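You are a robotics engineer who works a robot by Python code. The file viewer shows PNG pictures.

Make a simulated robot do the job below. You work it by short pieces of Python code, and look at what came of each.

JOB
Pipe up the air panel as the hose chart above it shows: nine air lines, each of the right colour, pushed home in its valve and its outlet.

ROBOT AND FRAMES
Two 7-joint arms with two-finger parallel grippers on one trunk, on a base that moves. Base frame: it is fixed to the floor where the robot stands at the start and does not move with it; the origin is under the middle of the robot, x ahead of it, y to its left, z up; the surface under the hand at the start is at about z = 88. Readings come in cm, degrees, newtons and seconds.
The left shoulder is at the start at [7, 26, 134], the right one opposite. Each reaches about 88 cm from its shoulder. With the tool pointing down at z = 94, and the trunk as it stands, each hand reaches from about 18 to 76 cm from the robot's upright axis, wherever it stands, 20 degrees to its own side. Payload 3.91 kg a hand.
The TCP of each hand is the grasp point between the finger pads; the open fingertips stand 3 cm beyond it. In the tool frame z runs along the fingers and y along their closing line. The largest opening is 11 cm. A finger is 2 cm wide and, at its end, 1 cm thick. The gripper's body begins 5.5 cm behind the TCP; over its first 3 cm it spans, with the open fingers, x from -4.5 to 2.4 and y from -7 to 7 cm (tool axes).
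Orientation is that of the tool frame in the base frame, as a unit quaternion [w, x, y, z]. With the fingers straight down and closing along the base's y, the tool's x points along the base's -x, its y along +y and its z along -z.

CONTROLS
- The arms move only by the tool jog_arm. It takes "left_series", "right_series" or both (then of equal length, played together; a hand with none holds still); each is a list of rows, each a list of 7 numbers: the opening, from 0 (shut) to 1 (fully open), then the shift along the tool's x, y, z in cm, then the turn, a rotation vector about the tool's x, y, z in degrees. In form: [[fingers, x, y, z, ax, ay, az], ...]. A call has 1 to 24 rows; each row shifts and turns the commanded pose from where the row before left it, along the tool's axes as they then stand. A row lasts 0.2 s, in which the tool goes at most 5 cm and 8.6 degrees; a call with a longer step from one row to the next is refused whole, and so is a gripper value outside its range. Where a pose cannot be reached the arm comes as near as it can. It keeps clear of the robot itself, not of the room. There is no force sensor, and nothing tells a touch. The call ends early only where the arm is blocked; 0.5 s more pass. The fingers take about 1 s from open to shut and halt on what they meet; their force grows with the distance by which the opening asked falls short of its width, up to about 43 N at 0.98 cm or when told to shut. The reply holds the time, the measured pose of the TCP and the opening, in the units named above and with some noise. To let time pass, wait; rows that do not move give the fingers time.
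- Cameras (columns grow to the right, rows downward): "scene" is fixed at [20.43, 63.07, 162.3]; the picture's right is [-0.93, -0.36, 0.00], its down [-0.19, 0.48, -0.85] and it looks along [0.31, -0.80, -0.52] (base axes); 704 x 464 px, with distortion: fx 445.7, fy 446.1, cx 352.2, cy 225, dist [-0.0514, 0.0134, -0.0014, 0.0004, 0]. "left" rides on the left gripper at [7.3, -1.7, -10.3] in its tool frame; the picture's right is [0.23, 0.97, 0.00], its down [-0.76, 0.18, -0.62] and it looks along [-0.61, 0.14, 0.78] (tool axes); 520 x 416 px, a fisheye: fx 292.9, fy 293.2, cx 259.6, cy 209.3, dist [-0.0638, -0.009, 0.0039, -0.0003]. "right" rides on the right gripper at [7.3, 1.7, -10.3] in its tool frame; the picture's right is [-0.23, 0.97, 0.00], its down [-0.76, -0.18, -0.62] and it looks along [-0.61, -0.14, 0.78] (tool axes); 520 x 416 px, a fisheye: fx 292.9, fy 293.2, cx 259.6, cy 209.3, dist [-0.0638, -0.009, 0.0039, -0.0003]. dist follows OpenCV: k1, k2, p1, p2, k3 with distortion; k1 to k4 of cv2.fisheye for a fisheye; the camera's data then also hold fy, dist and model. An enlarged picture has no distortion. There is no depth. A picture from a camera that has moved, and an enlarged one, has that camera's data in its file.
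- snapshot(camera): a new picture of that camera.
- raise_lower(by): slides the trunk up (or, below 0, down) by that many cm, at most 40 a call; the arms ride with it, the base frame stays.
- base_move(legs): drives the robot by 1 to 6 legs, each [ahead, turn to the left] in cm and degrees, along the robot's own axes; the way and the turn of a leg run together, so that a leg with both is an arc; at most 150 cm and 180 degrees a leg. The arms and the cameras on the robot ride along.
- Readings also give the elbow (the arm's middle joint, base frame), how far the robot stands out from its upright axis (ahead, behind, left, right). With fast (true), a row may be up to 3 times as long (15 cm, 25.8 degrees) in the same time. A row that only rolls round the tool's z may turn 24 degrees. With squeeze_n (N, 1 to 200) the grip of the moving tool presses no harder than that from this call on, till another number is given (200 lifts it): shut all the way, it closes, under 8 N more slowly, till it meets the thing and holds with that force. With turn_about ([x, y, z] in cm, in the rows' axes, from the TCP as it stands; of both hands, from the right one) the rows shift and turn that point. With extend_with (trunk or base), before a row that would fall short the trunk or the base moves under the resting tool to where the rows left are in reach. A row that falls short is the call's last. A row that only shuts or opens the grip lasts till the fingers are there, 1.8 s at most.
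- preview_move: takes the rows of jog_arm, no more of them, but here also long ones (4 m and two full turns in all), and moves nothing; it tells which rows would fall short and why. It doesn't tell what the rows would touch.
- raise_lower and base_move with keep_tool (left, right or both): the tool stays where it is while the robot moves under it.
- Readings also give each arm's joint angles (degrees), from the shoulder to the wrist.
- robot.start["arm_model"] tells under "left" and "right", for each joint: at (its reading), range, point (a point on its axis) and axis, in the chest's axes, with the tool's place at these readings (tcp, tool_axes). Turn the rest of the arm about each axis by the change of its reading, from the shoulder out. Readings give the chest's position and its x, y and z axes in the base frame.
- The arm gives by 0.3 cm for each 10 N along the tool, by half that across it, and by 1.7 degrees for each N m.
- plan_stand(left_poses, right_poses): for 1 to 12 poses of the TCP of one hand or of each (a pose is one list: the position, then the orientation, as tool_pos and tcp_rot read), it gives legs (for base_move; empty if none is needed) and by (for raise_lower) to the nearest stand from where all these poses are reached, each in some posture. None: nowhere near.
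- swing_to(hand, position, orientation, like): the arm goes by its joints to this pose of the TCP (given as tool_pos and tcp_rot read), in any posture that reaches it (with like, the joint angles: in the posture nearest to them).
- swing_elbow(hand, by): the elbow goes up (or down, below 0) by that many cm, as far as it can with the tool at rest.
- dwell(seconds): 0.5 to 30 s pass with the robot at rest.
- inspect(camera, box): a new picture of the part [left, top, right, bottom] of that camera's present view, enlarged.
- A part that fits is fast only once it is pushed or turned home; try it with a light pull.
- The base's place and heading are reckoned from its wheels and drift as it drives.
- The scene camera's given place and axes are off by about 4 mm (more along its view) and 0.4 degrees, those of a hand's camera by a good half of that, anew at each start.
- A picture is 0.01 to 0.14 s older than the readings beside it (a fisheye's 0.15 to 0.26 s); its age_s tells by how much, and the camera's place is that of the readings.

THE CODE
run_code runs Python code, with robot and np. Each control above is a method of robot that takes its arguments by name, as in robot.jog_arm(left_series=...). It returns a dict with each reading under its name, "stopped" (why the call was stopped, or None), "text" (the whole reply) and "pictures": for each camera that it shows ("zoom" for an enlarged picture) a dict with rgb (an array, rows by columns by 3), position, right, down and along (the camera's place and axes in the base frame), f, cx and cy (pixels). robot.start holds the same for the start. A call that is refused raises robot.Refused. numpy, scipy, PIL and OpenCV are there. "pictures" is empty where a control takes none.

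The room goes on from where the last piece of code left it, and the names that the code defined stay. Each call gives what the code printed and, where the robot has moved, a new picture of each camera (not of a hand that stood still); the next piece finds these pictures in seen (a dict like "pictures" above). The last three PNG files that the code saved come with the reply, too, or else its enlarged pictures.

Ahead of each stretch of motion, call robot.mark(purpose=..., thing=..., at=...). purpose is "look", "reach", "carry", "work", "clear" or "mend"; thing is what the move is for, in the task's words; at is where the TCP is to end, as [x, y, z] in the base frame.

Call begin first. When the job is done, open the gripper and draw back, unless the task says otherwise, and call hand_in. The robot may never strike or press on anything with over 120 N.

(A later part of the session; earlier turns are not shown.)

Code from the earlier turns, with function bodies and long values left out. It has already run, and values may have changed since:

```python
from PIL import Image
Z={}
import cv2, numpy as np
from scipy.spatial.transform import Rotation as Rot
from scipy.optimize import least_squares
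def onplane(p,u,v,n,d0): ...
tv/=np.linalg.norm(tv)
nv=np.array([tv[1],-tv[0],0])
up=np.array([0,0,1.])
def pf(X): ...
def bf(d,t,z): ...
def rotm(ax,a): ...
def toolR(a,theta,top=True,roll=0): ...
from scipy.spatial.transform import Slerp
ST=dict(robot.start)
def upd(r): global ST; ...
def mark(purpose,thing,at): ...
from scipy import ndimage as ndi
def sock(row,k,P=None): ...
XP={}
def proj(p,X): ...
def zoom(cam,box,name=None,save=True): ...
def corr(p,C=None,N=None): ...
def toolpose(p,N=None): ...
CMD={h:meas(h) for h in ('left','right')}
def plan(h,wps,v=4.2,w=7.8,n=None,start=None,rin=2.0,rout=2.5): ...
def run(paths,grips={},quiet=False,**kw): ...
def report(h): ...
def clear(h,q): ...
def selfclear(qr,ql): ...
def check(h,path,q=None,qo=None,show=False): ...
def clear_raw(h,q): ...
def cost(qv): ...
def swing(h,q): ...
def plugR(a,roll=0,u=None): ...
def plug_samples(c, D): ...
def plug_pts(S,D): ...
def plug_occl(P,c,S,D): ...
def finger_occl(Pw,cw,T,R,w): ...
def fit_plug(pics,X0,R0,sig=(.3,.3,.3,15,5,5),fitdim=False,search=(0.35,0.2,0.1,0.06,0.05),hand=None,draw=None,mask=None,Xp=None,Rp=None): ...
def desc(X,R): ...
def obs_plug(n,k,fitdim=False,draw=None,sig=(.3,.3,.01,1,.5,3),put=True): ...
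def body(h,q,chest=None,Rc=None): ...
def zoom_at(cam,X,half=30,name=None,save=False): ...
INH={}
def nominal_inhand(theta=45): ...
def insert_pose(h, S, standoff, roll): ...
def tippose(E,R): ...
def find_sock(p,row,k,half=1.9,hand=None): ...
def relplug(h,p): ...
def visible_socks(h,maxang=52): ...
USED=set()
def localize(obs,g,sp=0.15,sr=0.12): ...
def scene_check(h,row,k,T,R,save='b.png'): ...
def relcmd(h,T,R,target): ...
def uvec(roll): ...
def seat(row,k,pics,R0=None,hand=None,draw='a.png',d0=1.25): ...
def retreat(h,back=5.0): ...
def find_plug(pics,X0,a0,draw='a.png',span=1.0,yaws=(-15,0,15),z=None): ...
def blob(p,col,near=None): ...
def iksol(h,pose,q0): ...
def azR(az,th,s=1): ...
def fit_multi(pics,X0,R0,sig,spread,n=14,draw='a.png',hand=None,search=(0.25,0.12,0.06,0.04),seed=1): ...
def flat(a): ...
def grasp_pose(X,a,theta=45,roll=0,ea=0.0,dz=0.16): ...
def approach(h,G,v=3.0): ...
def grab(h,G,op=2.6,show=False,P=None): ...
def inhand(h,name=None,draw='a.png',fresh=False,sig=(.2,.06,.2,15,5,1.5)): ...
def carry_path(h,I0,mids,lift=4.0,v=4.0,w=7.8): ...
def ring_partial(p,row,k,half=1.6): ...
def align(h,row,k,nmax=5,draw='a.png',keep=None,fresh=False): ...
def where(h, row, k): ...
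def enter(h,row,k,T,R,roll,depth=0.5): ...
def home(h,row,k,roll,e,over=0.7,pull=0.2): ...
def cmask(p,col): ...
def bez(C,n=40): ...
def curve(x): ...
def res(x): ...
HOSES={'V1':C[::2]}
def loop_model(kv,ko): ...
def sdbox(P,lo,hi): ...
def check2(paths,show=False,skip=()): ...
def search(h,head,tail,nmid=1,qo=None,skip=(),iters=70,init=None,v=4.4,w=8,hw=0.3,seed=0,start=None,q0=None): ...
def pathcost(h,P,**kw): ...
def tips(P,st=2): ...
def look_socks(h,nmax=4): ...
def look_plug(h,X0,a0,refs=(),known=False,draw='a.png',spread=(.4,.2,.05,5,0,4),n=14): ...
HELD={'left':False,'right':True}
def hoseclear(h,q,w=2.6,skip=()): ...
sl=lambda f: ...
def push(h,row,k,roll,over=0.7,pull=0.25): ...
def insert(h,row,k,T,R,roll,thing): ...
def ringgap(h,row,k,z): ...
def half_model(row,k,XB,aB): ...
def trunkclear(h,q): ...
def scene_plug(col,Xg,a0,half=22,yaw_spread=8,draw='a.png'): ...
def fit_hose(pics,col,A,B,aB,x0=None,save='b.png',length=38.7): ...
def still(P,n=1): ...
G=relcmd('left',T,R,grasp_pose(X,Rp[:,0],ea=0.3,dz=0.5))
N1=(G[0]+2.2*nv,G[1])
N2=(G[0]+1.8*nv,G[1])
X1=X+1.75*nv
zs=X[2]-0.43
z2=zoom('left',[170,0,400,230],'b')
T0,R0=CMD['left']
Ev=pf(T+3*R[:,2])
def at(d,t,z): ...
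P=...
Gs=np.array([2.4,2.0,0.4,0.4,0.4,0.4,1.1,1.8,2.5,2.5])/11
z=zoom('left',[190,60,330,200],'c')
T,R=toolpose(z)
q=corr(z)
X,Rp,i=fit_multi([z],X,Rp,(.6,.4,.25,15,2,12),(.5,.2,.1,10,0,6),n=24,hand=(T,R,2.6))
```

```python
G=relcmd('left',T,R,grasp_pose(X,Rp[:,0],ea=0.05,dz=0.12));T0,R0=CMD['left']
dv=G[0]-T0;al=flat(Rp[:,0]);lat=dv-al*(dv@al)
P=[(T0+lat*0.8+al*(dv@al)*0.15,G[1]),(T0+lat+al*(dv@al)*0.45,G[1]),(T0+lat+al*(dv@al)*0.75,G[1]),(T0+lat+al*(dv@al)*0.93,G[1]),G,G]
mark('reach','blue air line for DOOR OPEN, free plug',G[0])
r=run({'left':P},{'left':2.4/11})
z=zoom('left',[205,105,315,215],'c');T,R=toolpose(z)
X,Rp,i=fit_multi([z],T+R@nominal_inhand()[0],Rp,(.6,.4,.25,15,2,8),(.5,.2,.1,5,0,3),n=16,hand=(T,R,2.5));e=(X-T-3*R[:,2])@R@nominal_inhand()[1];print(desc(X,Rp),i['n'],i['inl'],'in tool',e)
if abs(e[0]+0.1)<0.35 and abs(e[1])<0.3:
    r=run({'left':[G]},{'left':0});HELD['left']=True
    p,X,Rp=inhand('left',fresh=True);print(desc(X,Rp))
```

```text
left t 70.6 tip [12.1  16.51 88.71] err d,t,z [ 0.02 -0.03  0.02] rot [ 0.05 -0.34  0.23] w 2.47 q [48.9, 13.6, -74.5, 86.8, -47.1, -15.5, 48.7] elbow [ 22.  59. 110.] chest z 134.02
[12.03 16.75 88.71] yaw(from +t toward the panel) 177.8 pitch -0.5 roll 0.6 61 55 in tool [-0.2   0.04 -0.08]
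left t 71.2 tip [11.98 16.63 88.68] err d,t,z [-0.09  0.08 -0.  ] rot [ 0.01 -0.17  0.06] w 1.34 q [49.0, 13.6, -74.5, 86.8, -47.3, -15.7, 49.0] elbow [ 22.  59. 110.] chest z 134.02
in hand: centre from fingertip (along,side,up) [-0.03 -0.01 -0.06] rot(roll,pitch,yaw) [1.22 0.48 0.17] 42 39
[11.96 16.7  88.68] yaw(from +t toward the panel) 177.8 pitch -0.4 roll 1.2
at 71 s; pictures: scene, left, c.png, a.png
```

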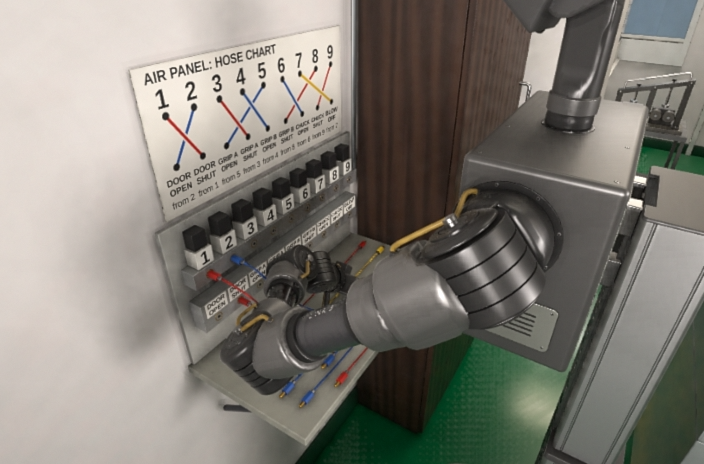

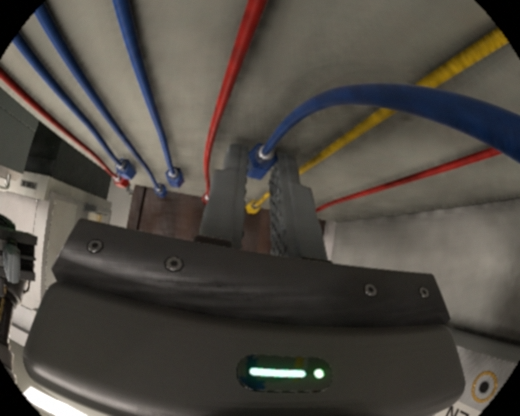

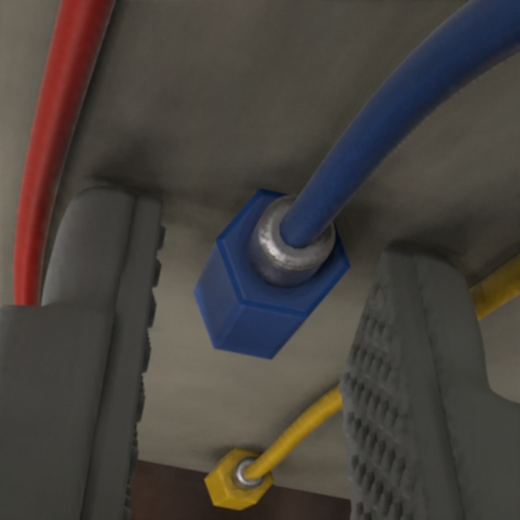

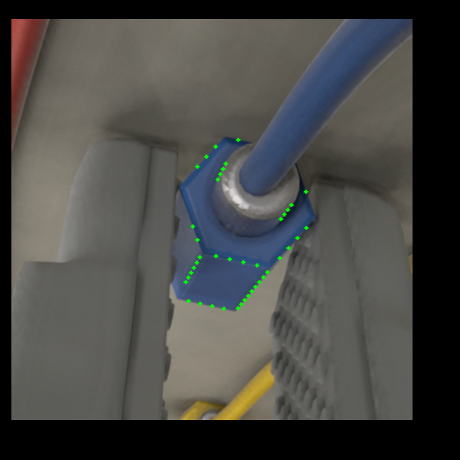

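```python
HOSES.pop('V2')
S=sock('O',1);ROLL=-70;I0=insert_pose('left',S,3.0,ROLL)
T0,R0=CMD['left'];E0=T0+3*R0[:,2]
SL=Slerp([0,1],Rot.from_matrix([R0,I0[1]]));sl=lambda f:SL(f).as_matrix()
def carry_search(h,head,mids,I0,iters=120,hw=1.5):
    a=head[-1];n=len(mids);fr=np.arange(1,n+1)/(n+1);SL=Slerp([0,1],Rot.from_matrix([a[1],I0[1]]));init=[]
    for f,m in zip(fr,mids):
        init+=list((m[0]-(a[0]+(I0[0]-a[0])*f))@np.c_[-nv,tv,up])+list(np.degrees(Rot.from_matrix(m[1]@SL(f).as_matrix().T).as_rotvec()))
    o='left' if h=='right' else 'right'
    return search(h,head,[I0],nmid=n,init=init,iters=iters,hw=hw,qo=np.array(ST[o+'_joint angles']))
for mids in ([(13,28,108,0.4),(14,50,119,0.9),(8,57,100,1)],[(20,28,103,0.4),(24,50,108,0.9),(10,57,100,1)]):
    W=[tippose(E0+4*up+1*tv-1*nv,R0)]+[tippose(bf(*m[:3]),sl(m[3])) for m in mids]+[I0]
    P=plan('left',W,v=4.2,w=7.8);print(tips(P));check2({'left':P+[insert_pose('left',S,-1.8,ROLL)]},True)
```

```text
[[12, 17, 90], [13, 20, 97], [13, 24, 103], [13, 29, 107], [13, 35, 111], [14, 41, 114], [13, 47, 115], [11, 53, 110], [9, 55, 103], [6, 51, 99]]
left 21 rows {'cab': 31.3, 'panel': 5.7, 'shelf': 4.8, 'trunk': 14.5, 'margin': 3.5, 'err': 0.0} hose (0.0, 'fore', 'V1@d13') row 1 end q [ 17.  51. -42. 105.  -9.  -1. 124.] elbow [ 41.  82. 111.]
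    [(0.0, 'fore'), (1.1, 'fore'), (2.3, 'fore'), (3.4, 'fore'), (2.7, 'stalk'), (3.0, 'stalk'), (3.1, 'hand'), (3.0, 'hand'), (3.1, 'hand'), (4.5, 'hand'), (6.5, 'finger'), (6.0, 'finger'), (5.5, 'finger'), (4.6, 'plug'), (3.8, 'plug'), (5.2, 'finger'), (7.3, 'finger'), (7.5, 'plug'), (5.0, 'plug'), (4.0, 'plug'), (4.5, 'plug')]
arm to arm 20.4 | every row is in reach
[[12, 17, 90], [15, 20, 96], [18, 24, 99], [20, 29, 102], [21, 34, 104], [22, 40, 106], [22, 47, 107], [18, 53, 104], [11, 55, 101], [6, 51, 99]]
left 21 rows {'cab': 31.3, 'panel': 5.7, 'shelf': 4.7, 'trunk': 7.2, 'margin': 1.3, 'err': 0.0} hose (0.0, 'fore', 'V1@d13') row 1 end q [ 18.  52. -43. 105.  -8.  -1. 124.] elbow [ 41.  82. 111.]
    [(0.0, 'fore'), (0.9, 'fore'), (1.4, 'fore'), (2.5, 'fore'), (3.4, 'wrist'), (3.7, 'hand'), (2.9, 'hand'), (3.2, 'hand'), (3.2, 'hand'), (5.2, 'hand'), (4.7, 'finger'), (4.2, 'finger'), (3.8, 'plug'), (5.0, 'plug'), (6.7, 'plug'), (7.7, 'finger'), (8.7, 'finger'), (7.1, 'plug'), (4.9, 'plug'), (4.0, 'plug'), (4.5, 'plug')]
arm to arm 20.4 | every row is in reach
at 71 s; pictures: scene
```

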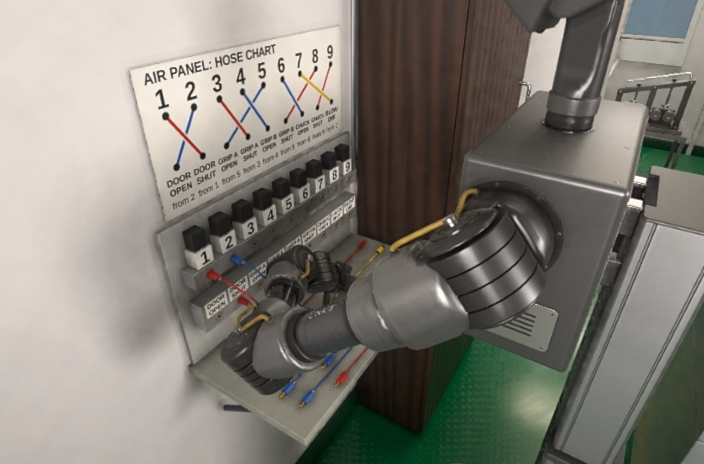

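```python
mids=[(13,28,108,0.45),(13.5,50,118.5,0.95),(8,57,100,1)]
W=[tippose(E0+4*up+1*tv-1*nv,R0)]+[tippose(bf(*m[:3]),sl(m[3])) for m in mids]+[I0]
P=plan('left',W,v=4.2,w=7.8)
if check2({'left':P}):
    mark('carry','blue air line to outlet DOOR OPEN',I0[0])
    r=run({'left':still(P)})
    T,R,e=align('left','O',1);zoom('scene',[180,230,360,390],'b')
```

```text
left 21 rows {'cab': 31.3, 'panel': 6.7, 'shelf': 4.7, 'trunk': 13.9, 'margin': 3.0, 'err': 0.0} hose (0.0, 'fore', 'V1@d13') row 1 end q [  9.  55. -40. 113.  -5.  -3. 122.] elbow [ 45.  83. 111.]
arm to arm 20.4 | every row is in reach
left t 75.8 tip [ 5.35 49.64 98.9 ] err d,t,z [-0.06 -0.08 -0.07] rot [-0.19 -0.19  0.11] w 1.34 q [11.2, 55.9, -43.6, 112.8, -2.0, -3.7, 122.6] elbow [ 45.  84. 112.] chest z 133.85
in hand: centre from fingertip (along,side,up) [-0.01 -0.01 -0.05] rot(roll,pitch,yaw) [ 1.84  0.47 -0.15] 40 40
['O3 0.92', 'V4 0.92', 'target n=26 off(+0.02,-0.04)'] nu [-0.13 -0.04 -0.14 -0.09  0.09 -0.  ] worst 0.6
tip-socket (d,t,z) [ 3.   -0.06 -0.17] axis err (t,z) deg [0.11 0.25]
at 76 s; pictures: scene, left, a.png, b.png
```

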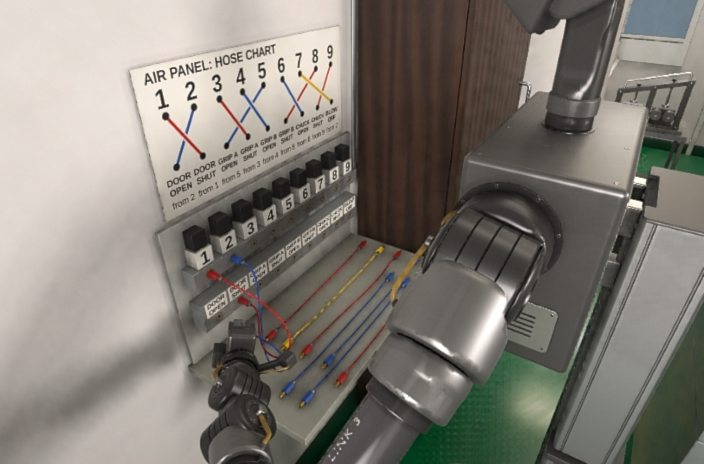

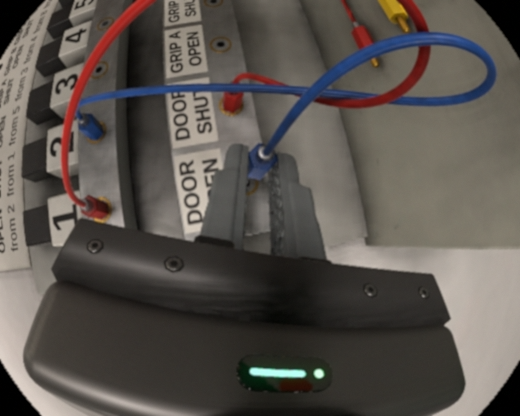

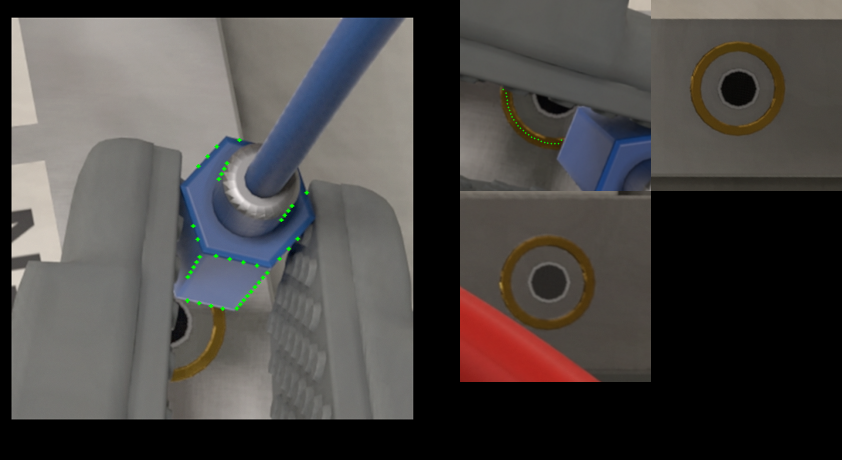

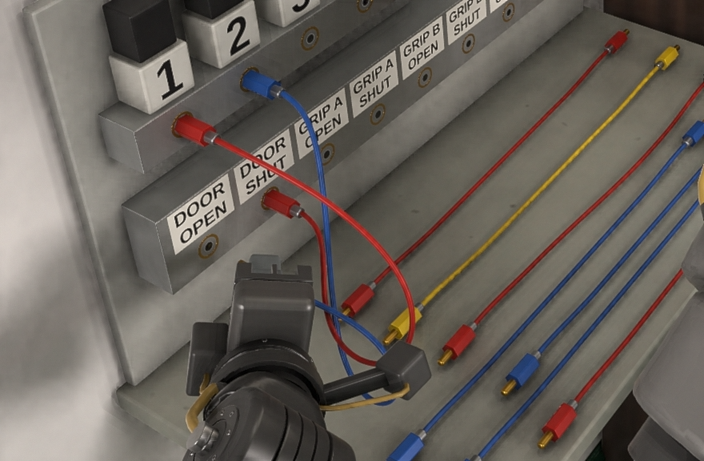

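```python
def push(h,row,k,roll,over=0.7,pull=0.25):
    u=uvec(roll);B=CMD[h];H=(B[0]+0.75*nv,B[1]);Pl=(H[0]-nv*pull+0.05*u,H[1])
    P=[(B[0]+nv*(0.75+over)*s-0.2*u*s,B[1]) for s in (0.3,0.6,0.85,1,1)]+[(H[0]+nv*0.2-0.05*u,H[1]),Pl,Pl]
    r=run({h:P});T1,R1,e,z=where(h,row,k)
    x,ri=INH[h];X,Rp,i=fit_plug([z],T1+R1@x,R1@ri,sig=(.15,.04,.06,4,.3,.3),hand=(T1,R1,ST[h+'_width']+0.14),search=(0.06,0.04))
    rg=ringgap(h,row,k,z)
    print('  slip along',round(float((R1.T@(X-T1)-x)@ri[:,0]),2),i['n'],i['inl'],'gap',round(pf(X)[0]-1.2,2),'gap by ring',rg)
    Image.fromarray(z['rgb']).save('a.png')
    ok=e[0]<-1.08 and not r.get('stopped')
    if ok:USED.add((row,k))
    return ok
ok=insert('left','O',1,T,R,ROLL,'blue air line into outlet DOOR OPEN');print(ok)
zoom('scene',[180,230,360,390],'b');zoom('right',[230,20,400,170],'c')
```

```text
left t 77.6 tip [ 2.18 49.69 99.12] err d,t,z [ 0.25 -0.05 -0.03] rot [-0.21  0.26 -0.24] w 1.34 q [16.4, 53.5, -43.4, 107.4, -6.6, -1.5, 125.1] elbow [ 42.  82. 111.] chest z 133.84
  tip-socket if no slip [-0.29  0.    0.  ] from 3 sockets
left t 79.3 tip [ 1.11 49.75 99.04] err d,t,z [-0.3  -0.06 -0.14] rot [-0.1  -0.18 -0.27] w 1.34 q [17.1, 52.7, -43.1, 106.3, -7.0, -1.5, 125.0] elbow [ 41.  82. 111.] chest z 133.91
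  tip-socket if no slip [-1.27 -0.   -0.02] from 1 sockets
  slip along -0.02 39 38 gap -0.0 gap by ring (0.04, 28)
True
at 79 s; pictures: scene, left, a.png, b.png, c.png
```

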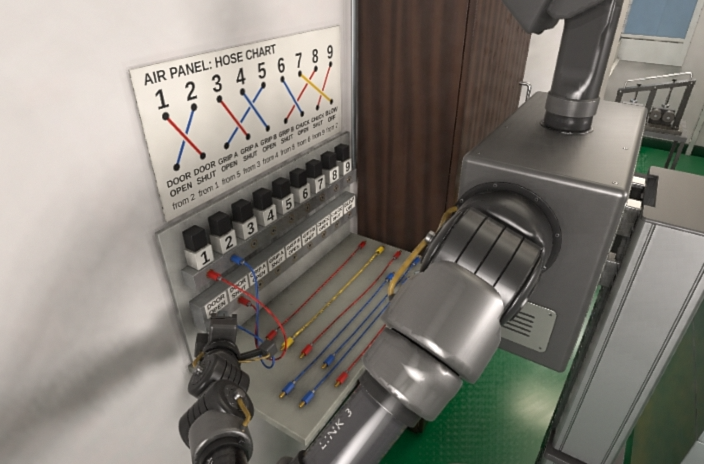

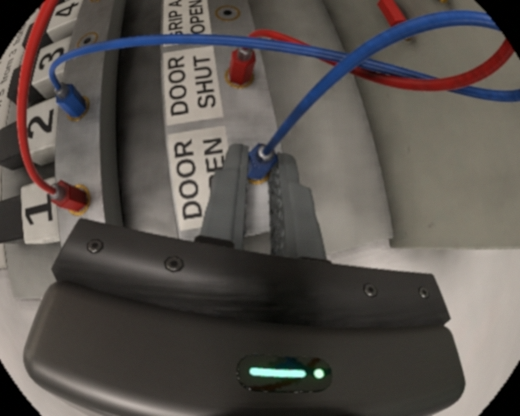

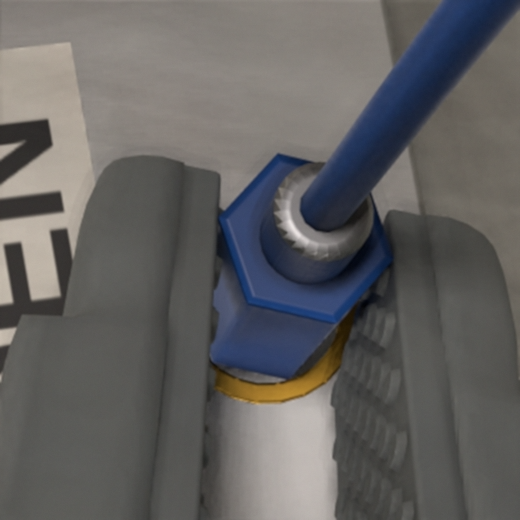

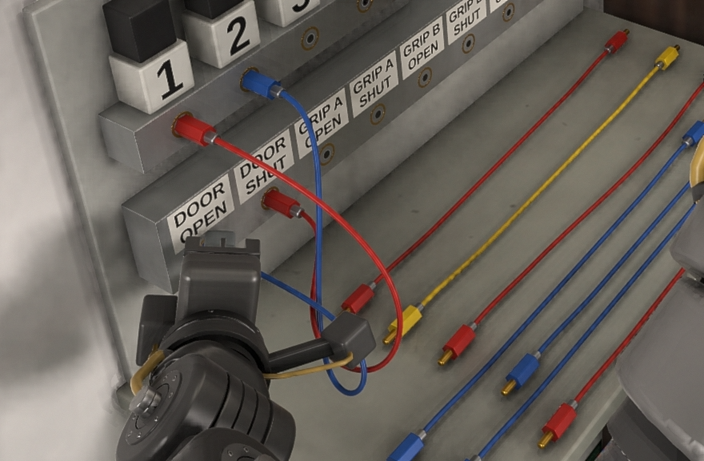

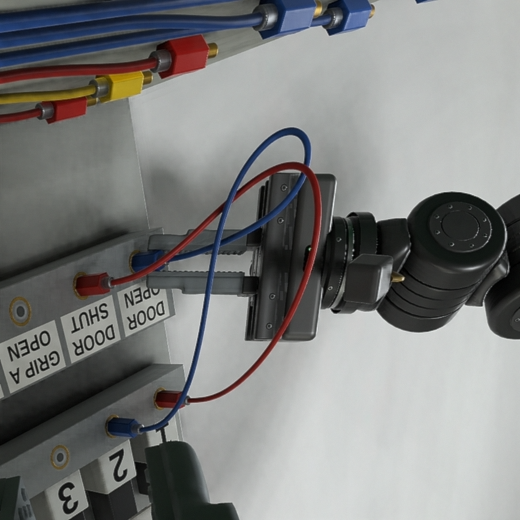

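```python
HELD['left']=False
def fit_loop(pics,col,kv,ko,x0=None,tries=8):
    A=sock('V',kv)-3.2*nv;B=sock('O',ko)-3.2*nv;tA,tB=pf(A)[1],pf(B)[1]
    DTs=[ndi.distance_transform_edt(~cmask(p,col)) for p in pics];Q=[corr(p) for p in pics]
    x0=np.array([6,18,tA,102,22,(tA+tB)/2,90,16,tB,92,6.]) if x0 is None else x0
    def curve(x): return bez([A,A-nv*x[0],bf(*x[1:4]),bf(*x[4:7]),bf(*x[7:10]),B-nv*x[10],B],70)
    def res(x):
        C=curve(x);out=[]
        for q,D in zip(Q,DTs):
            u=proj(q,C[2:-2]);H,W=D.shape;ins=(u[:,0]>0)&(u[:,0]<W)&(u[:,1]>0)&(u[:,1]<H)
            out.append(ndi.map_coordinates(D,u[:,::-1].T,order=1,mode='nearest')*ins*np.linalg.norm(C[2:-2]-q['position'],axis=1)/q['f'])
        return np.concatenate(out+[[np.linalg.norm(np.diff(C,axis=0),axis=1).sum()-38.7],(x-x0)*0.02])
    g=np.random.default_rng(0);best=None
    for j in range(tries):
        s=least_squares(res,x0+g.normal(size=11)*4*(j>0),loss='soft_l1',f_scale=0.3,diff_step=1e-3,max_nfev=40)
        if best is None or s.cost<best.cost:best=s
    C=curve(best.x);print(col,kv,ko,round(best.cost,2),np.array([pf(c) for c in C[::7]]).round(0).astype(int).tolist());return C
def overlay(pics,save='b.png',extra=()):
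    ims=[]
    for p in pics:
        im=p['rgb'].copy();q=corr(p)
        for C in list(HOSES.values())+list(extra):
            C=C[(C-q['position'])@q['along']>1]
            if len(C):
                for u in proj(q,C[::2]):cv2.circle(im,tuple(np.round(np.clip(u,-9999,9999)).astype(int)),2,(0,255,0),-1)
        ims.append(cv2.resize(im,(int(im.shape[1]*460/im.shape[0]),460)))
    Image.fromarray(np.hstack(ims)).save(save)
pp=[Z['b'],Z['c']]
HOSES['V1']=fit_loop(pp,'red',1,2,tries=14);HOSES['V2']=fit_loop(pp,'blue',2,1,tries=14);overlay(pp)
aK=rotm(up,np.radians(25))@-tv;RK=toolR(aK,45,False)
def rakepose(dpad,tc,w,z=88.75,R=RK):
    a=flat(R[:,2]);side=np.cross(a,up);side*=np.sign(side@-nv)
    return tippose(bf(dpad,tc,z)+0.7*a+side*w/2,R)
K0=rakepose(2.45,0.1,4.0);K1=rakepose(5.0,0.1,2.6)
print(pf(K0[0]+3*RK[:,2]),pf(K1[0]+3*RK[:,2]))
preL=(K0[0]-8*RK[:,2]+1.0*up-1.0*nv,RK)
qo=np.array(ST['right_joint angles'])
W=search('left',[retreat('left',6)],[preL],nmid=3,init=[10,16,10,0,0,0,12,10,10,0,0,0,6,2,6,0,0,0],iters=200,hw=2,qo=qo)
P=[CMD['left']]+plan('left',W,v=4.6,w=8);print(tips(P));check2({'left':P+plan('left',[K0],start=preL)+[K1]},True)
```

```text
red 1 2 0.69 [[3, 50, 110], [9, 48, 108], [13, 47, 104], [16, 48, 100], [16, 48, 97], [16, 49, 95], [15, 47, 94], [14, 45, 95], [12, 44, 96], [8, 43, 98]]
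blue 2 1 2.03 [[3, 43, 110], [7, 44, 108], [8, 46, 103], [9, 48, 98], [11, 50, 94], [13, 50, 93], [14, 50, 93], [15, 50, 95], [12, 50, 97], [8, 50, 99]]
[ 3.97 -1.38 88.75] [ 5.88 -1.08 88.75]
search 9.5 [[5.0, 11.0, 6.0, -3.0, 3.0, 6.0], [10.0, 14.0, 13.0, -2.0, -11.0, -14.0], [-3.0, -1.0, 2.0, 2.0, -8.0, -6.0]]
[[1, 50, 99], [6, 53, 101], [11, 51, 106], [13, 48, 108], [15, 44, 109], [13, 36, 108], [10, 28, 105], [7, 20, 101], [6, 12, 98], [7, 5, 96]]
left 25 rows {'cab': 12.2, 'panel': 1.9, 'shelf': 3.3, 'trunk': 11.4, 'margin': 6.0, 'err': 0.0} hose (0.2, 'finger', 'V2@d3') row 1 end q [ 51. -15. -77.  55. -30. -28.  55.] elbow [ 23.  40. 112.]
    [(0.2, 'finger'), (0.6, 'finger'), (3.2, 'finger'), (2.9, 'finger'), (1.9, 'finger'), (1.9, 'finger'), (1.5, 'finger'), (1.5, 'finger'), (2.9, 'finger'), (4.4, 'finger'), (2.5, 'hand'), (3.3, 'hand'), (4.6, 'hand'), (6.0, 'fore'), (4.8, 'fore'), (4.2, 'fore'), (3.1, 'fore'), (2.9, 'elbow'), (2.6, 'elbow'), (2.9, 'elbow'), (3.2, 'elbow'), (4.5, 'elbow'), (6.3, 'elbow'), (7.3, 'elbow'), (6.1, 'elbow')]
arm to arm 16.2 | every row is in reach
at 79 s; pictures: scene, b.png
```

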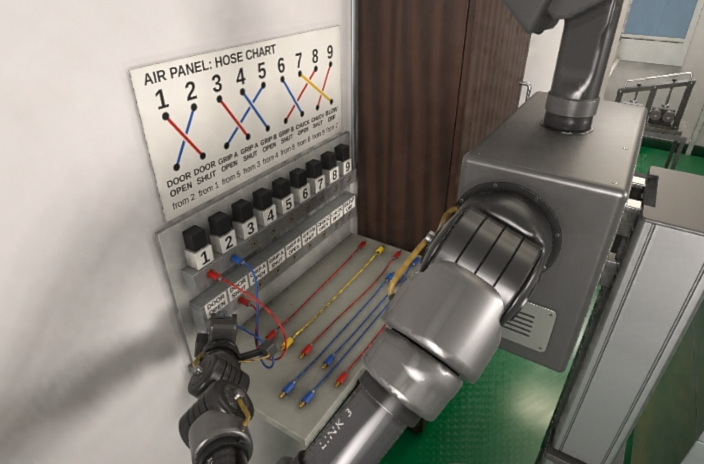

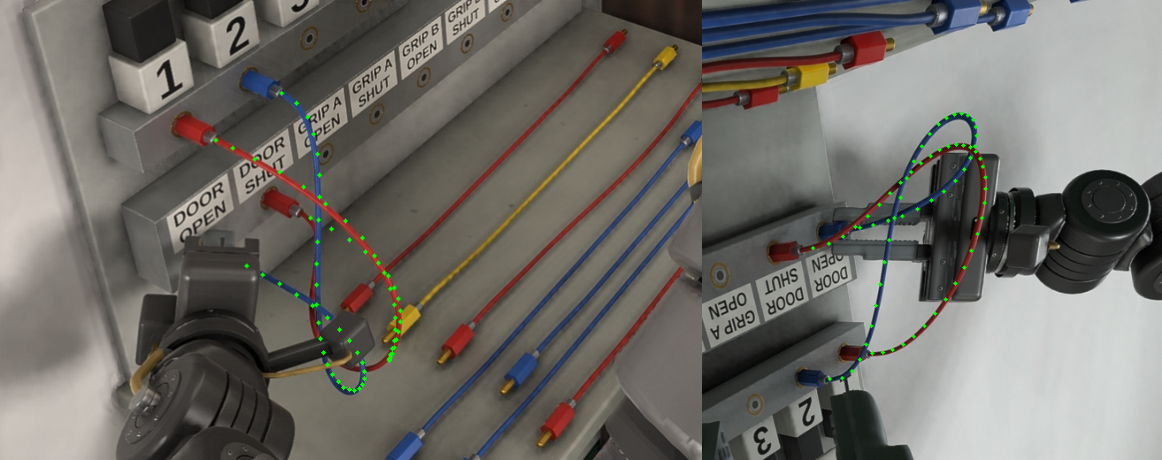

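```python
def letgo(h,thing,back=5.0,op=2.6,extra=None):
    Rt=retreat(h,back) if extra is None else extra
    P=[CMD[h]]+plan(h,[Rt],v=3.5,rin=1.5,rout=1.2)
    mark('clear',thing,Rt[0]);HELD[h]=False
    return run({h:P},{h:op/11},quiet=True)
Rt=retreat('left',6);Rt=(Rt[0]+0.5*up,Rt[1])
W2=[(W[1][0]+2*up+1*tv-1*nv,W[1][1]),(W[2][0]+2.5*up,W[2][1]),(W[3][0]-2*nv,W[3][1]),preL]
P=plan('left',W2,v=4.6,w=8,start=Rt);print(tips(P))
if check2({'left':[Rt]+P},True):
    letgo('left','blue air line in DOOR OPEN',extra=Rt)
    mark('reach','red air line for GRIP B SHUT, right plug',K0[0])
    r=run({'left':still(P)},{'left':4.0/11})
    X,Rp,T,R=look_plug('left',XP['R9'],rotm(up,np.radians(2))@-tv,refs=('R7','R4'),known=True)
```

```text
[[7, 54, 102], [12, 52, 108], [14, 48, 110], [15, 44, 112], [14, 36, 110], [11, 28, 106], [8, 20, 102], [7, 12, 98], [7, 5, 96]]
left 19 rows {'cab': 17.3, 'panel': 5.1, 'shelf': 9.9, 'trunk': 13.5, 'margin': 7.8, 'err': 0.0} hose (2.6, 'elbow', 'V1@d13') row 18 end q [ 52.  -6. -70.  78. -44. -40.  66.] elbow [ 21.  46. 112.]
    [(3.8, 'finger'), (4.3, 'finger'), (3.1, 'finger'), (3.5, 'finger'), (3.5, 'finger'), (3.2, 'finger'), (3.6, 'finger'), (4.6, 'finger'), (6.0, 'finger'), (4.2, 'hand'), (4.7, 'hand'), (5.8, 'hand'), (7.2, 'fore'), (5.7, 'fore'), (4.7, 'fore'), (3.3, 'fore'), (2.9, 'elbow'), (2.6, 'elbow'), (2.9, 'elbow')]
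arm to arm 16.5 | every row is in reach
left t 85.0 tip [ 7.08  3.93 95.44] err d,t,z [-0.27  0.19  0.03] rot [-0.13 -0.1  -0.03] w 4.02 q [52.2, -5.5, -71.1, 77.6, -43.3, -38.7, 66.3] elbow [ 21.  46. 112.] chest z 133.89
refs 2 2 nu [-0.17 -0.06 -0.07 -0.09  0.07 -0.02] worst 0.9 | plug [ 3.09 -2.02 88.67] yaw(from +t toward the panel) 177.7 pitch -0.0 roll 0.3 81 66 | tool-cmd [-0.1   0.08  0.03]
at 85 s; pictures: scene, left, a.png
```

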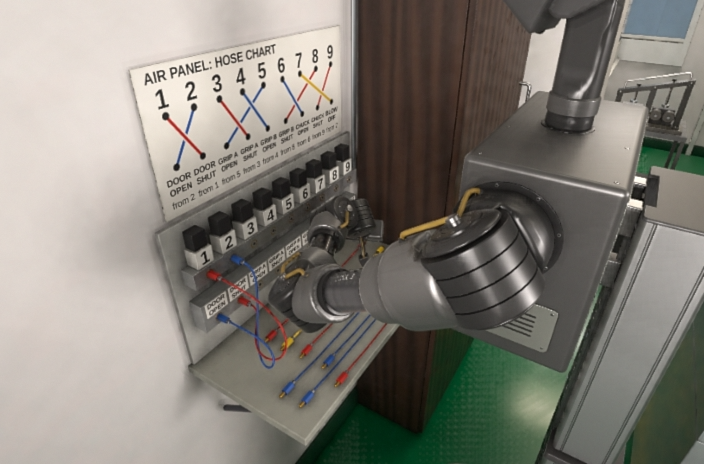

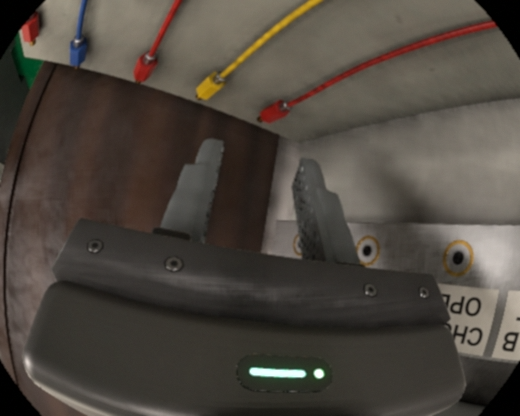

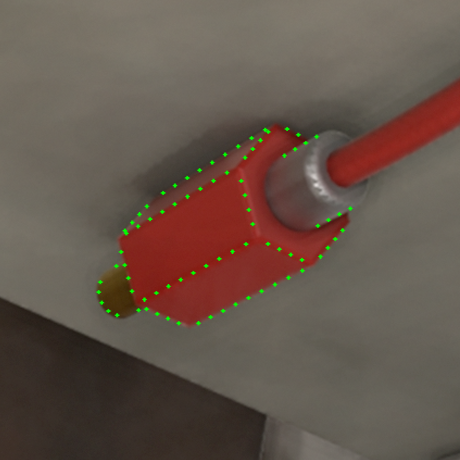

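```python
K0=relcmd('left',T,R,rakepose(2.35,0.05,4.0,88.78));K1=relcmd('left',T,R,rakepose(5.0,0.05,2.8,88.78));K2=relcmd('left',T,R,rakepose(4.7,0.05,2.8,88.78))
Pa=plan('left',[(K0[0]-3*K0[1][:,2]+1.5*up,K0[1]),(K0[0]+1.0*up,K0[1]),K0],v=2.5,rout=3)
Pb=[(K0[0]+(K1[0]-K0[0])*s,K0[1]) for s in (0.2,0.45,0.7,0.9,1)]+[K2,K2]
g=[4/11]*len(Pa)+[(4-1.2*s)/11 for s in (0.2,0.45,0.7,0.9,1,1,1)]
if check2({'left':Pa+Pb}):
    mark('work','draw the red air line\'s plug away from the manifold',K2[0])
    r=run({'left':Pa+Pb},{'left':g})
    z=zoom('left',[195,95,325,225],'c');T,R=toolpose(z)
    X,Rp,i=fit_multi([z],bf(4.7,-1.8,88.67),plugR(rotm(up,np.radians(18))@-tv),(.8,.6,.25,15,2,15),(.4,.4,.1,10,0,8),n=30,hand=(T,R,2.9));e=(X-T-3*R[:,2])@R@nominal_inhand()[1];print(desc(X,Rp),i['n'],i['inl'],'in tool',e)
```

```text
left 13 rows {'cab': 12.1, 'panel': 1.9, 'shelf': 3.3, 'trunk': 11.2, 'margin': 5.5, 'err': 0.0} hose (3.1, 'elbow', 'V1@d13') row 1 end q [ 51. -15. -77.  54. -30. -28.  55.] elbow [ 23.  40. 112.]
arm to arm 15.9 | every row is in reach
left t 87.8 tip [ 5.82 -1.27 88.77] err d,t,z [ 0.04 -0.04  0.05] rot [-0.03  0.09 -0.14] w 2.81 q [50.9, -15.5, -77.5, 54.0, -30.2, -27.9, 55.2] elbow [ 23.  40. 112.] chest z 133.84
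[ 5.2  -2.19 88.72] yaw(from +t toward the panel) 179.2 pitch 0.5 roll 1.6 79 68 in tool [ 1.1   0.21 -0.1 ]
at 88 s; pictures: scene, left, c.png, a.png
```

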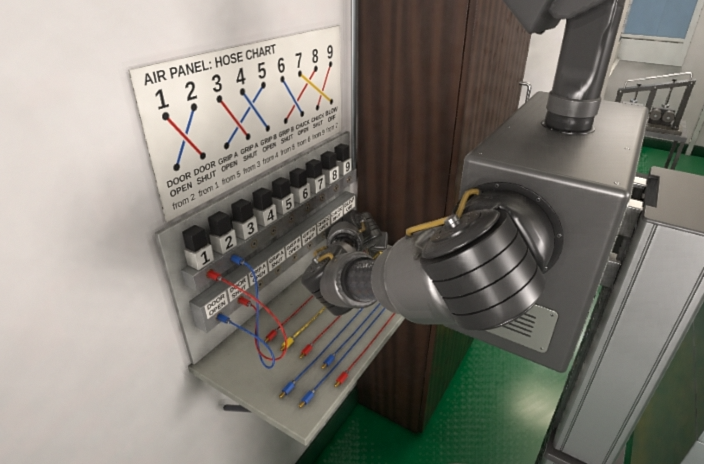

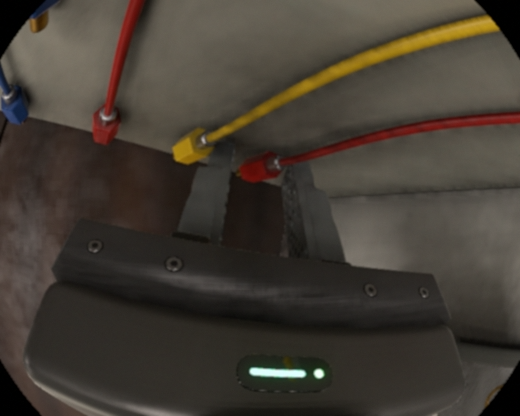

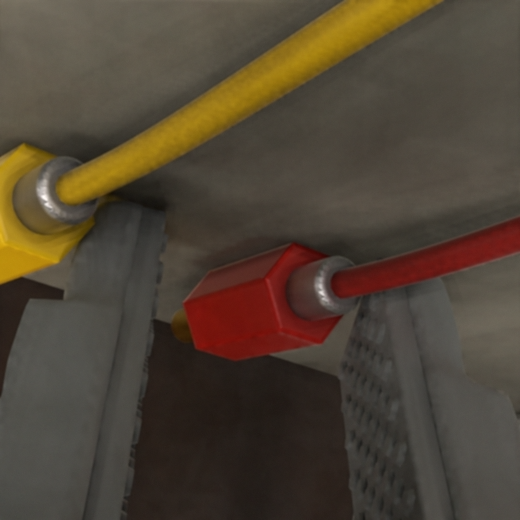

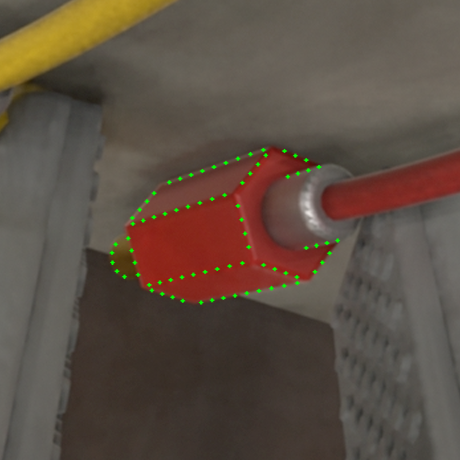

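```python
def handclear(pose):
    T,R=pose;pts=[]
    for lo,hi in (((-2.4,-5.35,-10.3),(2.4,5.35,-5.5)),((-4.5,-2.6,-9.6),(0,2.6,-5.6))):
        g=np.stack(np.meshgrid(*[np.linspace(a,b,6) for a,b in zip(lo,hi)]),-1).reshape(-1,3);pts.append(g)
    Pp=np.array([pf(T+R@x) for x in np.concatenate(pts)])
    return round(float(sdbox(Pp,(-4,-3.8,96.2),(0,53.4,120)).min()),2)
aG=rotm(up,np.radians(5))@flat(Rp[:,0])
Gw=grasp_pose(X-0.1*nv,aG,roll=3,ea=0.05,dz=0.08);print('hand to manifold',handclear(Gw))
G=relcmd('left',T,R,Gw)
P=plan('left',[(G[0]+0.3*up,Slerp([0,1],Rot.from_matrix([CMD['left'][1],G[1]]))(0.9).as_matrix()),G],v=1.5,w=6)
if check2({'left':P}):
    mark('reach','red air line for GRIP B SHUT, right plug',G[0])
    r=run({'left':still(P)},{'left':2.6/11})
    z=zoom('left',[205,105,315,215],'c');T,R=toolpose(z)
    X,Rp,i=fit_multi([z],X,Rp,(.6,.4,.25,15,2,8),(.3,.2,.1,5,0,3),n=12,hand=(T,R,2.7));e=(X-T-3*R[:,2])@R@nominal_inhand()[1];print(desc(X,Rp),i['n'],i['inl'],'in tool',e)
    if abs(e[0]+0.1)<0.35 and abs(e[1])<0.35:
        r=run({'left':[G]},{'left':0});HELD['left']=True
        p,X,Rp=inhand('left',fresh=True,sig=(.2,.06,.2,15,5,4));print(desc(X,Rp))
```

```text
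hand to manifold 0.82
left 5 rows {'cab': 12.0, 'panel': 1.0, 'shelf': 3.2, 'trunk': 11.6, 'margin': 1.8, 'err': 0.0} hose (6.6, 'elbow', 'V1@d14') row 1 end q [ 58. -21. -81.  35. -38.  -5.  41.] elbow [ 22.  37. 116.]
arm to arm 16.7 | every row is in reach
left t 89.4 tip [ 5.18 -2.15 88.85] err d,t,z [-0.05  0.06  0.03] rot [-0.07 -0.23 -0.06] w 2.56 q [59.7, -20.8, -87.0, 36.5, -35.0, -1.5, 47.2] elbow [ 22.  37. 117.] chest z 133.87
[ 5.42 -1.92 88.57] yaw(from +t toward the panel) 179.8 pitch 0.1 roll 0.4 59 57 in tool [-0.18 -0.28 -0.28]
left t 90.2 tip [ 5.16 -2.15 88.86] err d,t,z [-0.06  0.05  0.04] rot [-0.01 -0.23 -0.02] w 1.34 q [59.7, -20.8, -87.0, 36.4, -35.0, -1.4, 47.1] elbow [ 22.  37. 117.] chest z 133.87
in hand: centre from fingertip (along,side,up) [-0.2  -0.02 -0.14] rot(roll,pitch,yaw) [-4.41  0.82 -0.99] 45 45
[ 5.15 -1.88 88.73] yaw(from +t toward the panel) 175.3 pitch -0.6 roll -1.3
at 90 s; pictures: scene, left, c.png, a.png
```

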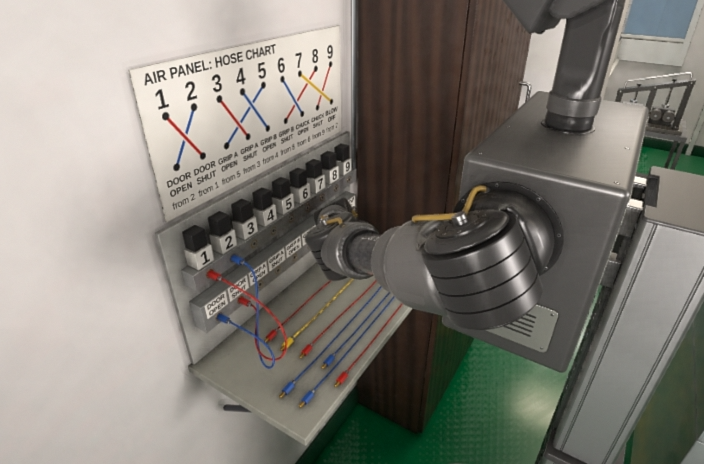

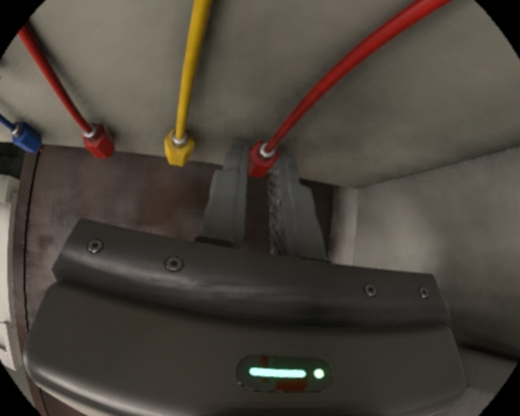

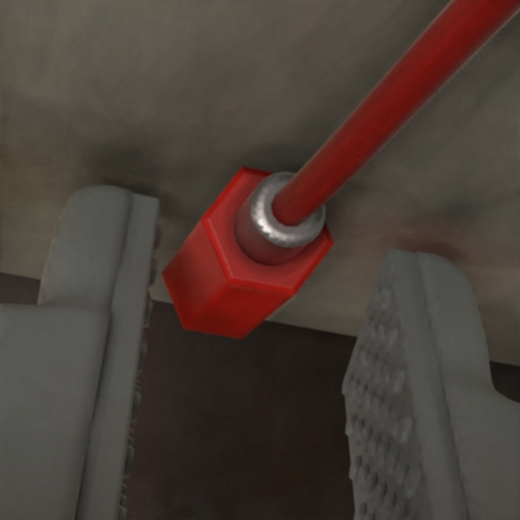

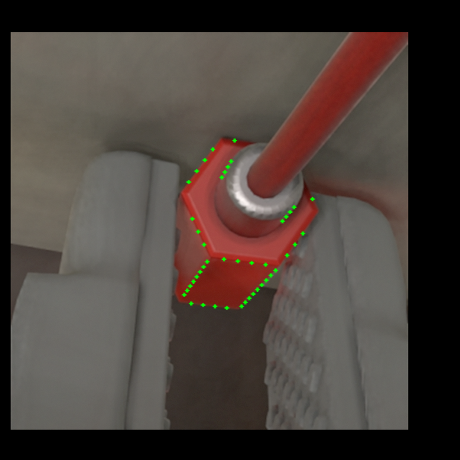

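```python
def carry(h,row,k,roll,mids,thing,head=None,go=True,show=False,skip=(),opt=0):
    S=sock(row,k);I0=insert_pose(h,S,3.0,roll);T0,R0=CMD[h];E0=T0+3*R0[:,2]
    SL=Slerp([0,1],Rot.from_matrix([R0,I0[1]]));sl=lambda f:SL(f).as_matrix()
    hd=head or [tippose(E0+3.5*up-1.0*flat(R0[:,2])-0.6*nv,sl(0.03))]
    M=[tippose(bf(*m[:3]),sl(m[3])) for m in mids]
    W=carry_search(h,hd,M,I0,iters=opt) if opt else hd+M+[I0]
    P=plan(h,W,v=4.2,w=7.8);print(tips(P))
    ok=check2({h:P+[insert_pose(h,S,-1.8,roll)]},show,skip=skip)
    if not(ok and go):return None
    mark('carry',thing,I0[0]);r=run({h:still(P)})
    if r.get('stopped'):return None
    return align(h,row,k)
ROLL=-45
A=carry('left','O',6,ROLL,[(11,7,98,0.55)],'red air line to outlet GRIP B SHUT')
zoom('scene',[215,225,415,385],'b');zoom('right',[60,0,330,170],'c')
```

```text
[[6, -2, 90], [7, 1, 94], [9, 3, 95], [10, 6, 97], [9, 9, 98], [8, 13, 99], [6, 17, 99], [5, 19, 99]]
left 16 rows {'cab': 12.6, 'panel': 1.4, 'shelf': 4.6, 'trunk': 9.7, 'margin': 5.4, 'err': 0.0} hose (2.6, 'elbow', 'V1@d13') row 4 end q [ 31.   9. -59. 102.  -0. -57.  92.] elbow [ 30.  56. 102.]
arm to arm 11.4 | every row is in reach
left t 93.6 tip [ 5.15 18.82 99.04] err d,t,z [-0.09  0.09 -0.08] rot [ 0.07  0.04 -0.1 ] w 1.34 q [28.5, 10.6, -65.9, 109.0, 12.9, -61.0, 84.6] elbow [ 32.  57. 101.] chest z 133.89
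in hand: centre from fingertip (along,side,up) [-0.16 -0.02 -0.16] rot(roll,pitch,yaw) [-4.2   0.93 -1.4 ] 44 41
['O7 0.94', 'V7 0.94', 'O8 0.94', 'V8 0.94', 'target n=33 off(+0.02,+0.03)'] nu [-0.4  -0.21 -0.13  0.21 -0.02 -0.18] worst 0.9
tip-socket (d,t,z) [ 3.18 -0.25 -0.12] axis err (t,z) deg [-0.5   0.18]
at 94 s; pictures: scene, left, a.png, b.png, c.png
```

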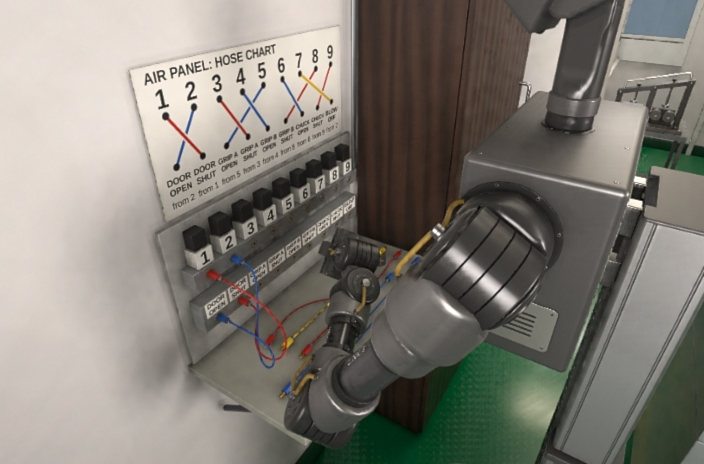

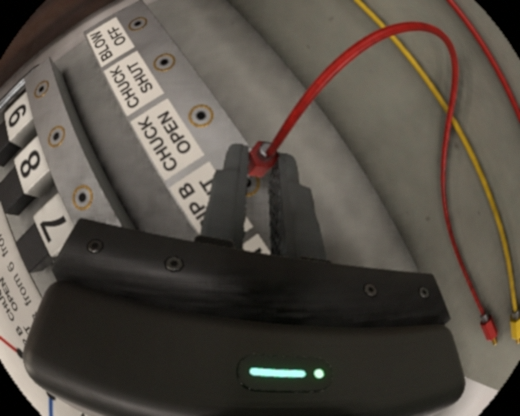

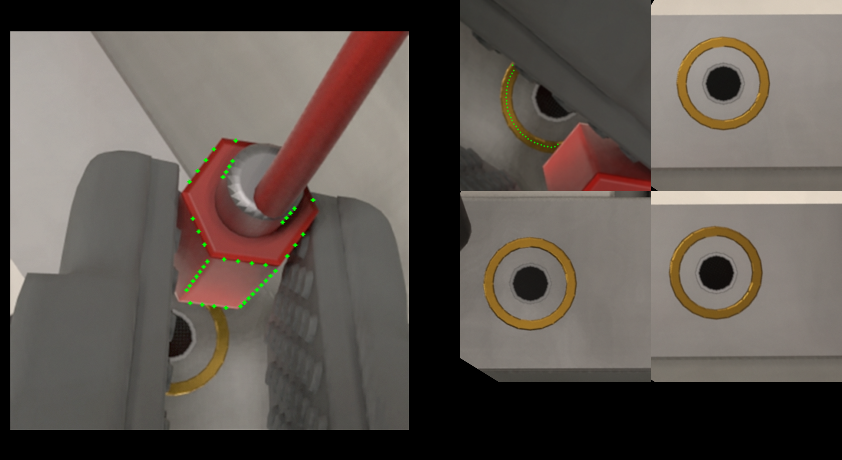

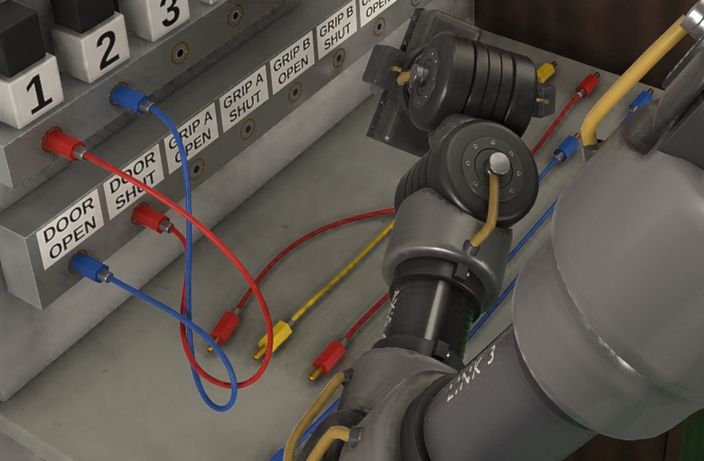

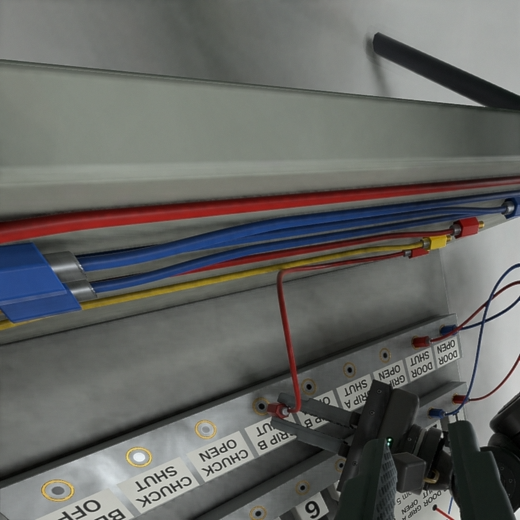

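```python
upd(robot.dwell(seconds=0.5));report('left')
T,R,e=align('left','O',6,keep='k4')
```

```text
left t 94.1 tip [ 5.15 18.79 99.04] err d,t,z [-0.1   0.07 -0.08] rot [ 0.09  0.04 -0.07] w 1.34 q [28.5, 10.6, -65.9, 109.0, 12.9, -61.0, 84.6] elbow [ 32.  57. 101.] chest z 133.89
in hand: centre from fingertip (along,side,up) [-0.15 -0.02 -0.16] rot(roll,pitch,yaw) [-4.04  0.93 -1.35] 44 42
['O7 0.94', 'V7 0.94', 'O8 0.93', 'V8 0.94', 'target n=26 off(+0.01,-0.02)'] nu [-0.24 -0.02 -0.1  -0.13  0.1  -0.04] worst 0.7
tip-socket (d,t,z) [ 3.05 -0.04 -0.1 ] axis err (t,z) deg [-0.36  0.14]
at 94 s; pictures: scene, a.png
```

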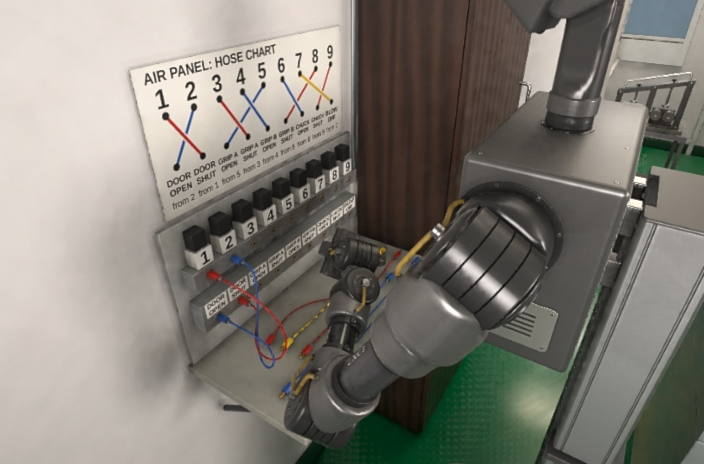

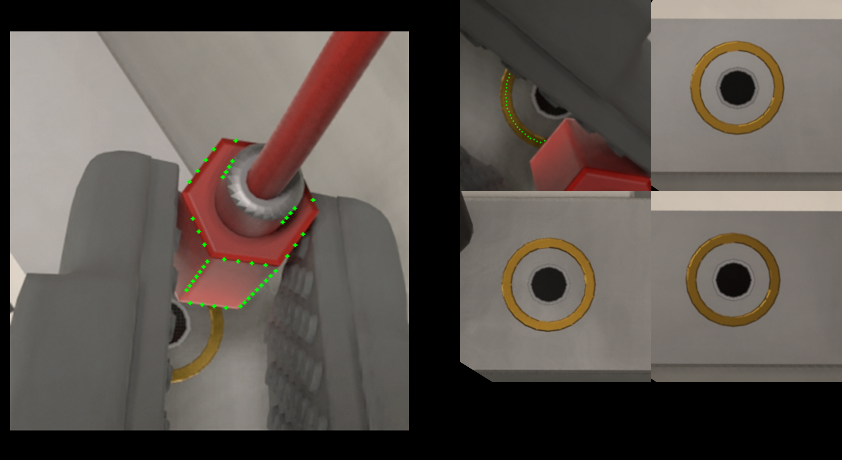

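```python
def settle(): upd(robot.dwell(seconds=0.5))
def still(P,n=3): return list(P)+[P[-1]]*n
def insert(h,row,k,T,R,roll,thing):
    S=sock(row,k);pose_=lambda so:relcmd(h,T,R,insert_pose(h,S,so,roll))
    A,B,H=pose_(0.6),pose_(-0.5),pose_(-1.25)
    mark('work',thing,H[0])
    r=run({h:plan(h,[A],v=1.6,rout=1.0)+[((A[0]+B[0])/2,B[1]),B,B,B,B]});T1,R1,e,z=where(h,row,k)
    if r.get('stopped') or e[0]>-0.22 or np.hypot(e[1],e[2])>0.15:
        print('NOT IN');Image.fromarray(z['rgb']).save('a.png');return False
    return push(h,row,k,roll)
ok=insert('left','O',6,T,R,ROLL,'red air line into outlet GRIP B SHUT');print(ok)
```

```text
left t 95.8 tip [ 1.75 18.84 99.15] err d,t,z [ 0.05  0.08 -0.07] rot [-0.17  0.14 -0.13] w 1.34 q [29.4, 8.8, -59.2, 104.0, 2.6, -58.7, 89.2] elbow [ 31.  56. 102.] chest z 133.88
  tip-socket if no slip [-0.35 -0.01  0.01] from 5 sockets
left t 97.5 tip [ 0.79 18.86 99.2 ] err d,t,z [-0.4   0.07 -0.07] rot [-0.02 -0.17 -0.03] w 1.34 q [30.3, 8.8, -59.2, 102.7, 2.1, -57.7, 90.0] elbow [ 30.  56. 102.] chest z 133.94
  tip-socket if no slip [-1.32 -0.03  0.01] from 5 sockets
  slip along -0.03 45 45 gap -0.04 gap by ring (-0.04, 30)
True
at 98 s; pictures: scene, left, a.png
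```

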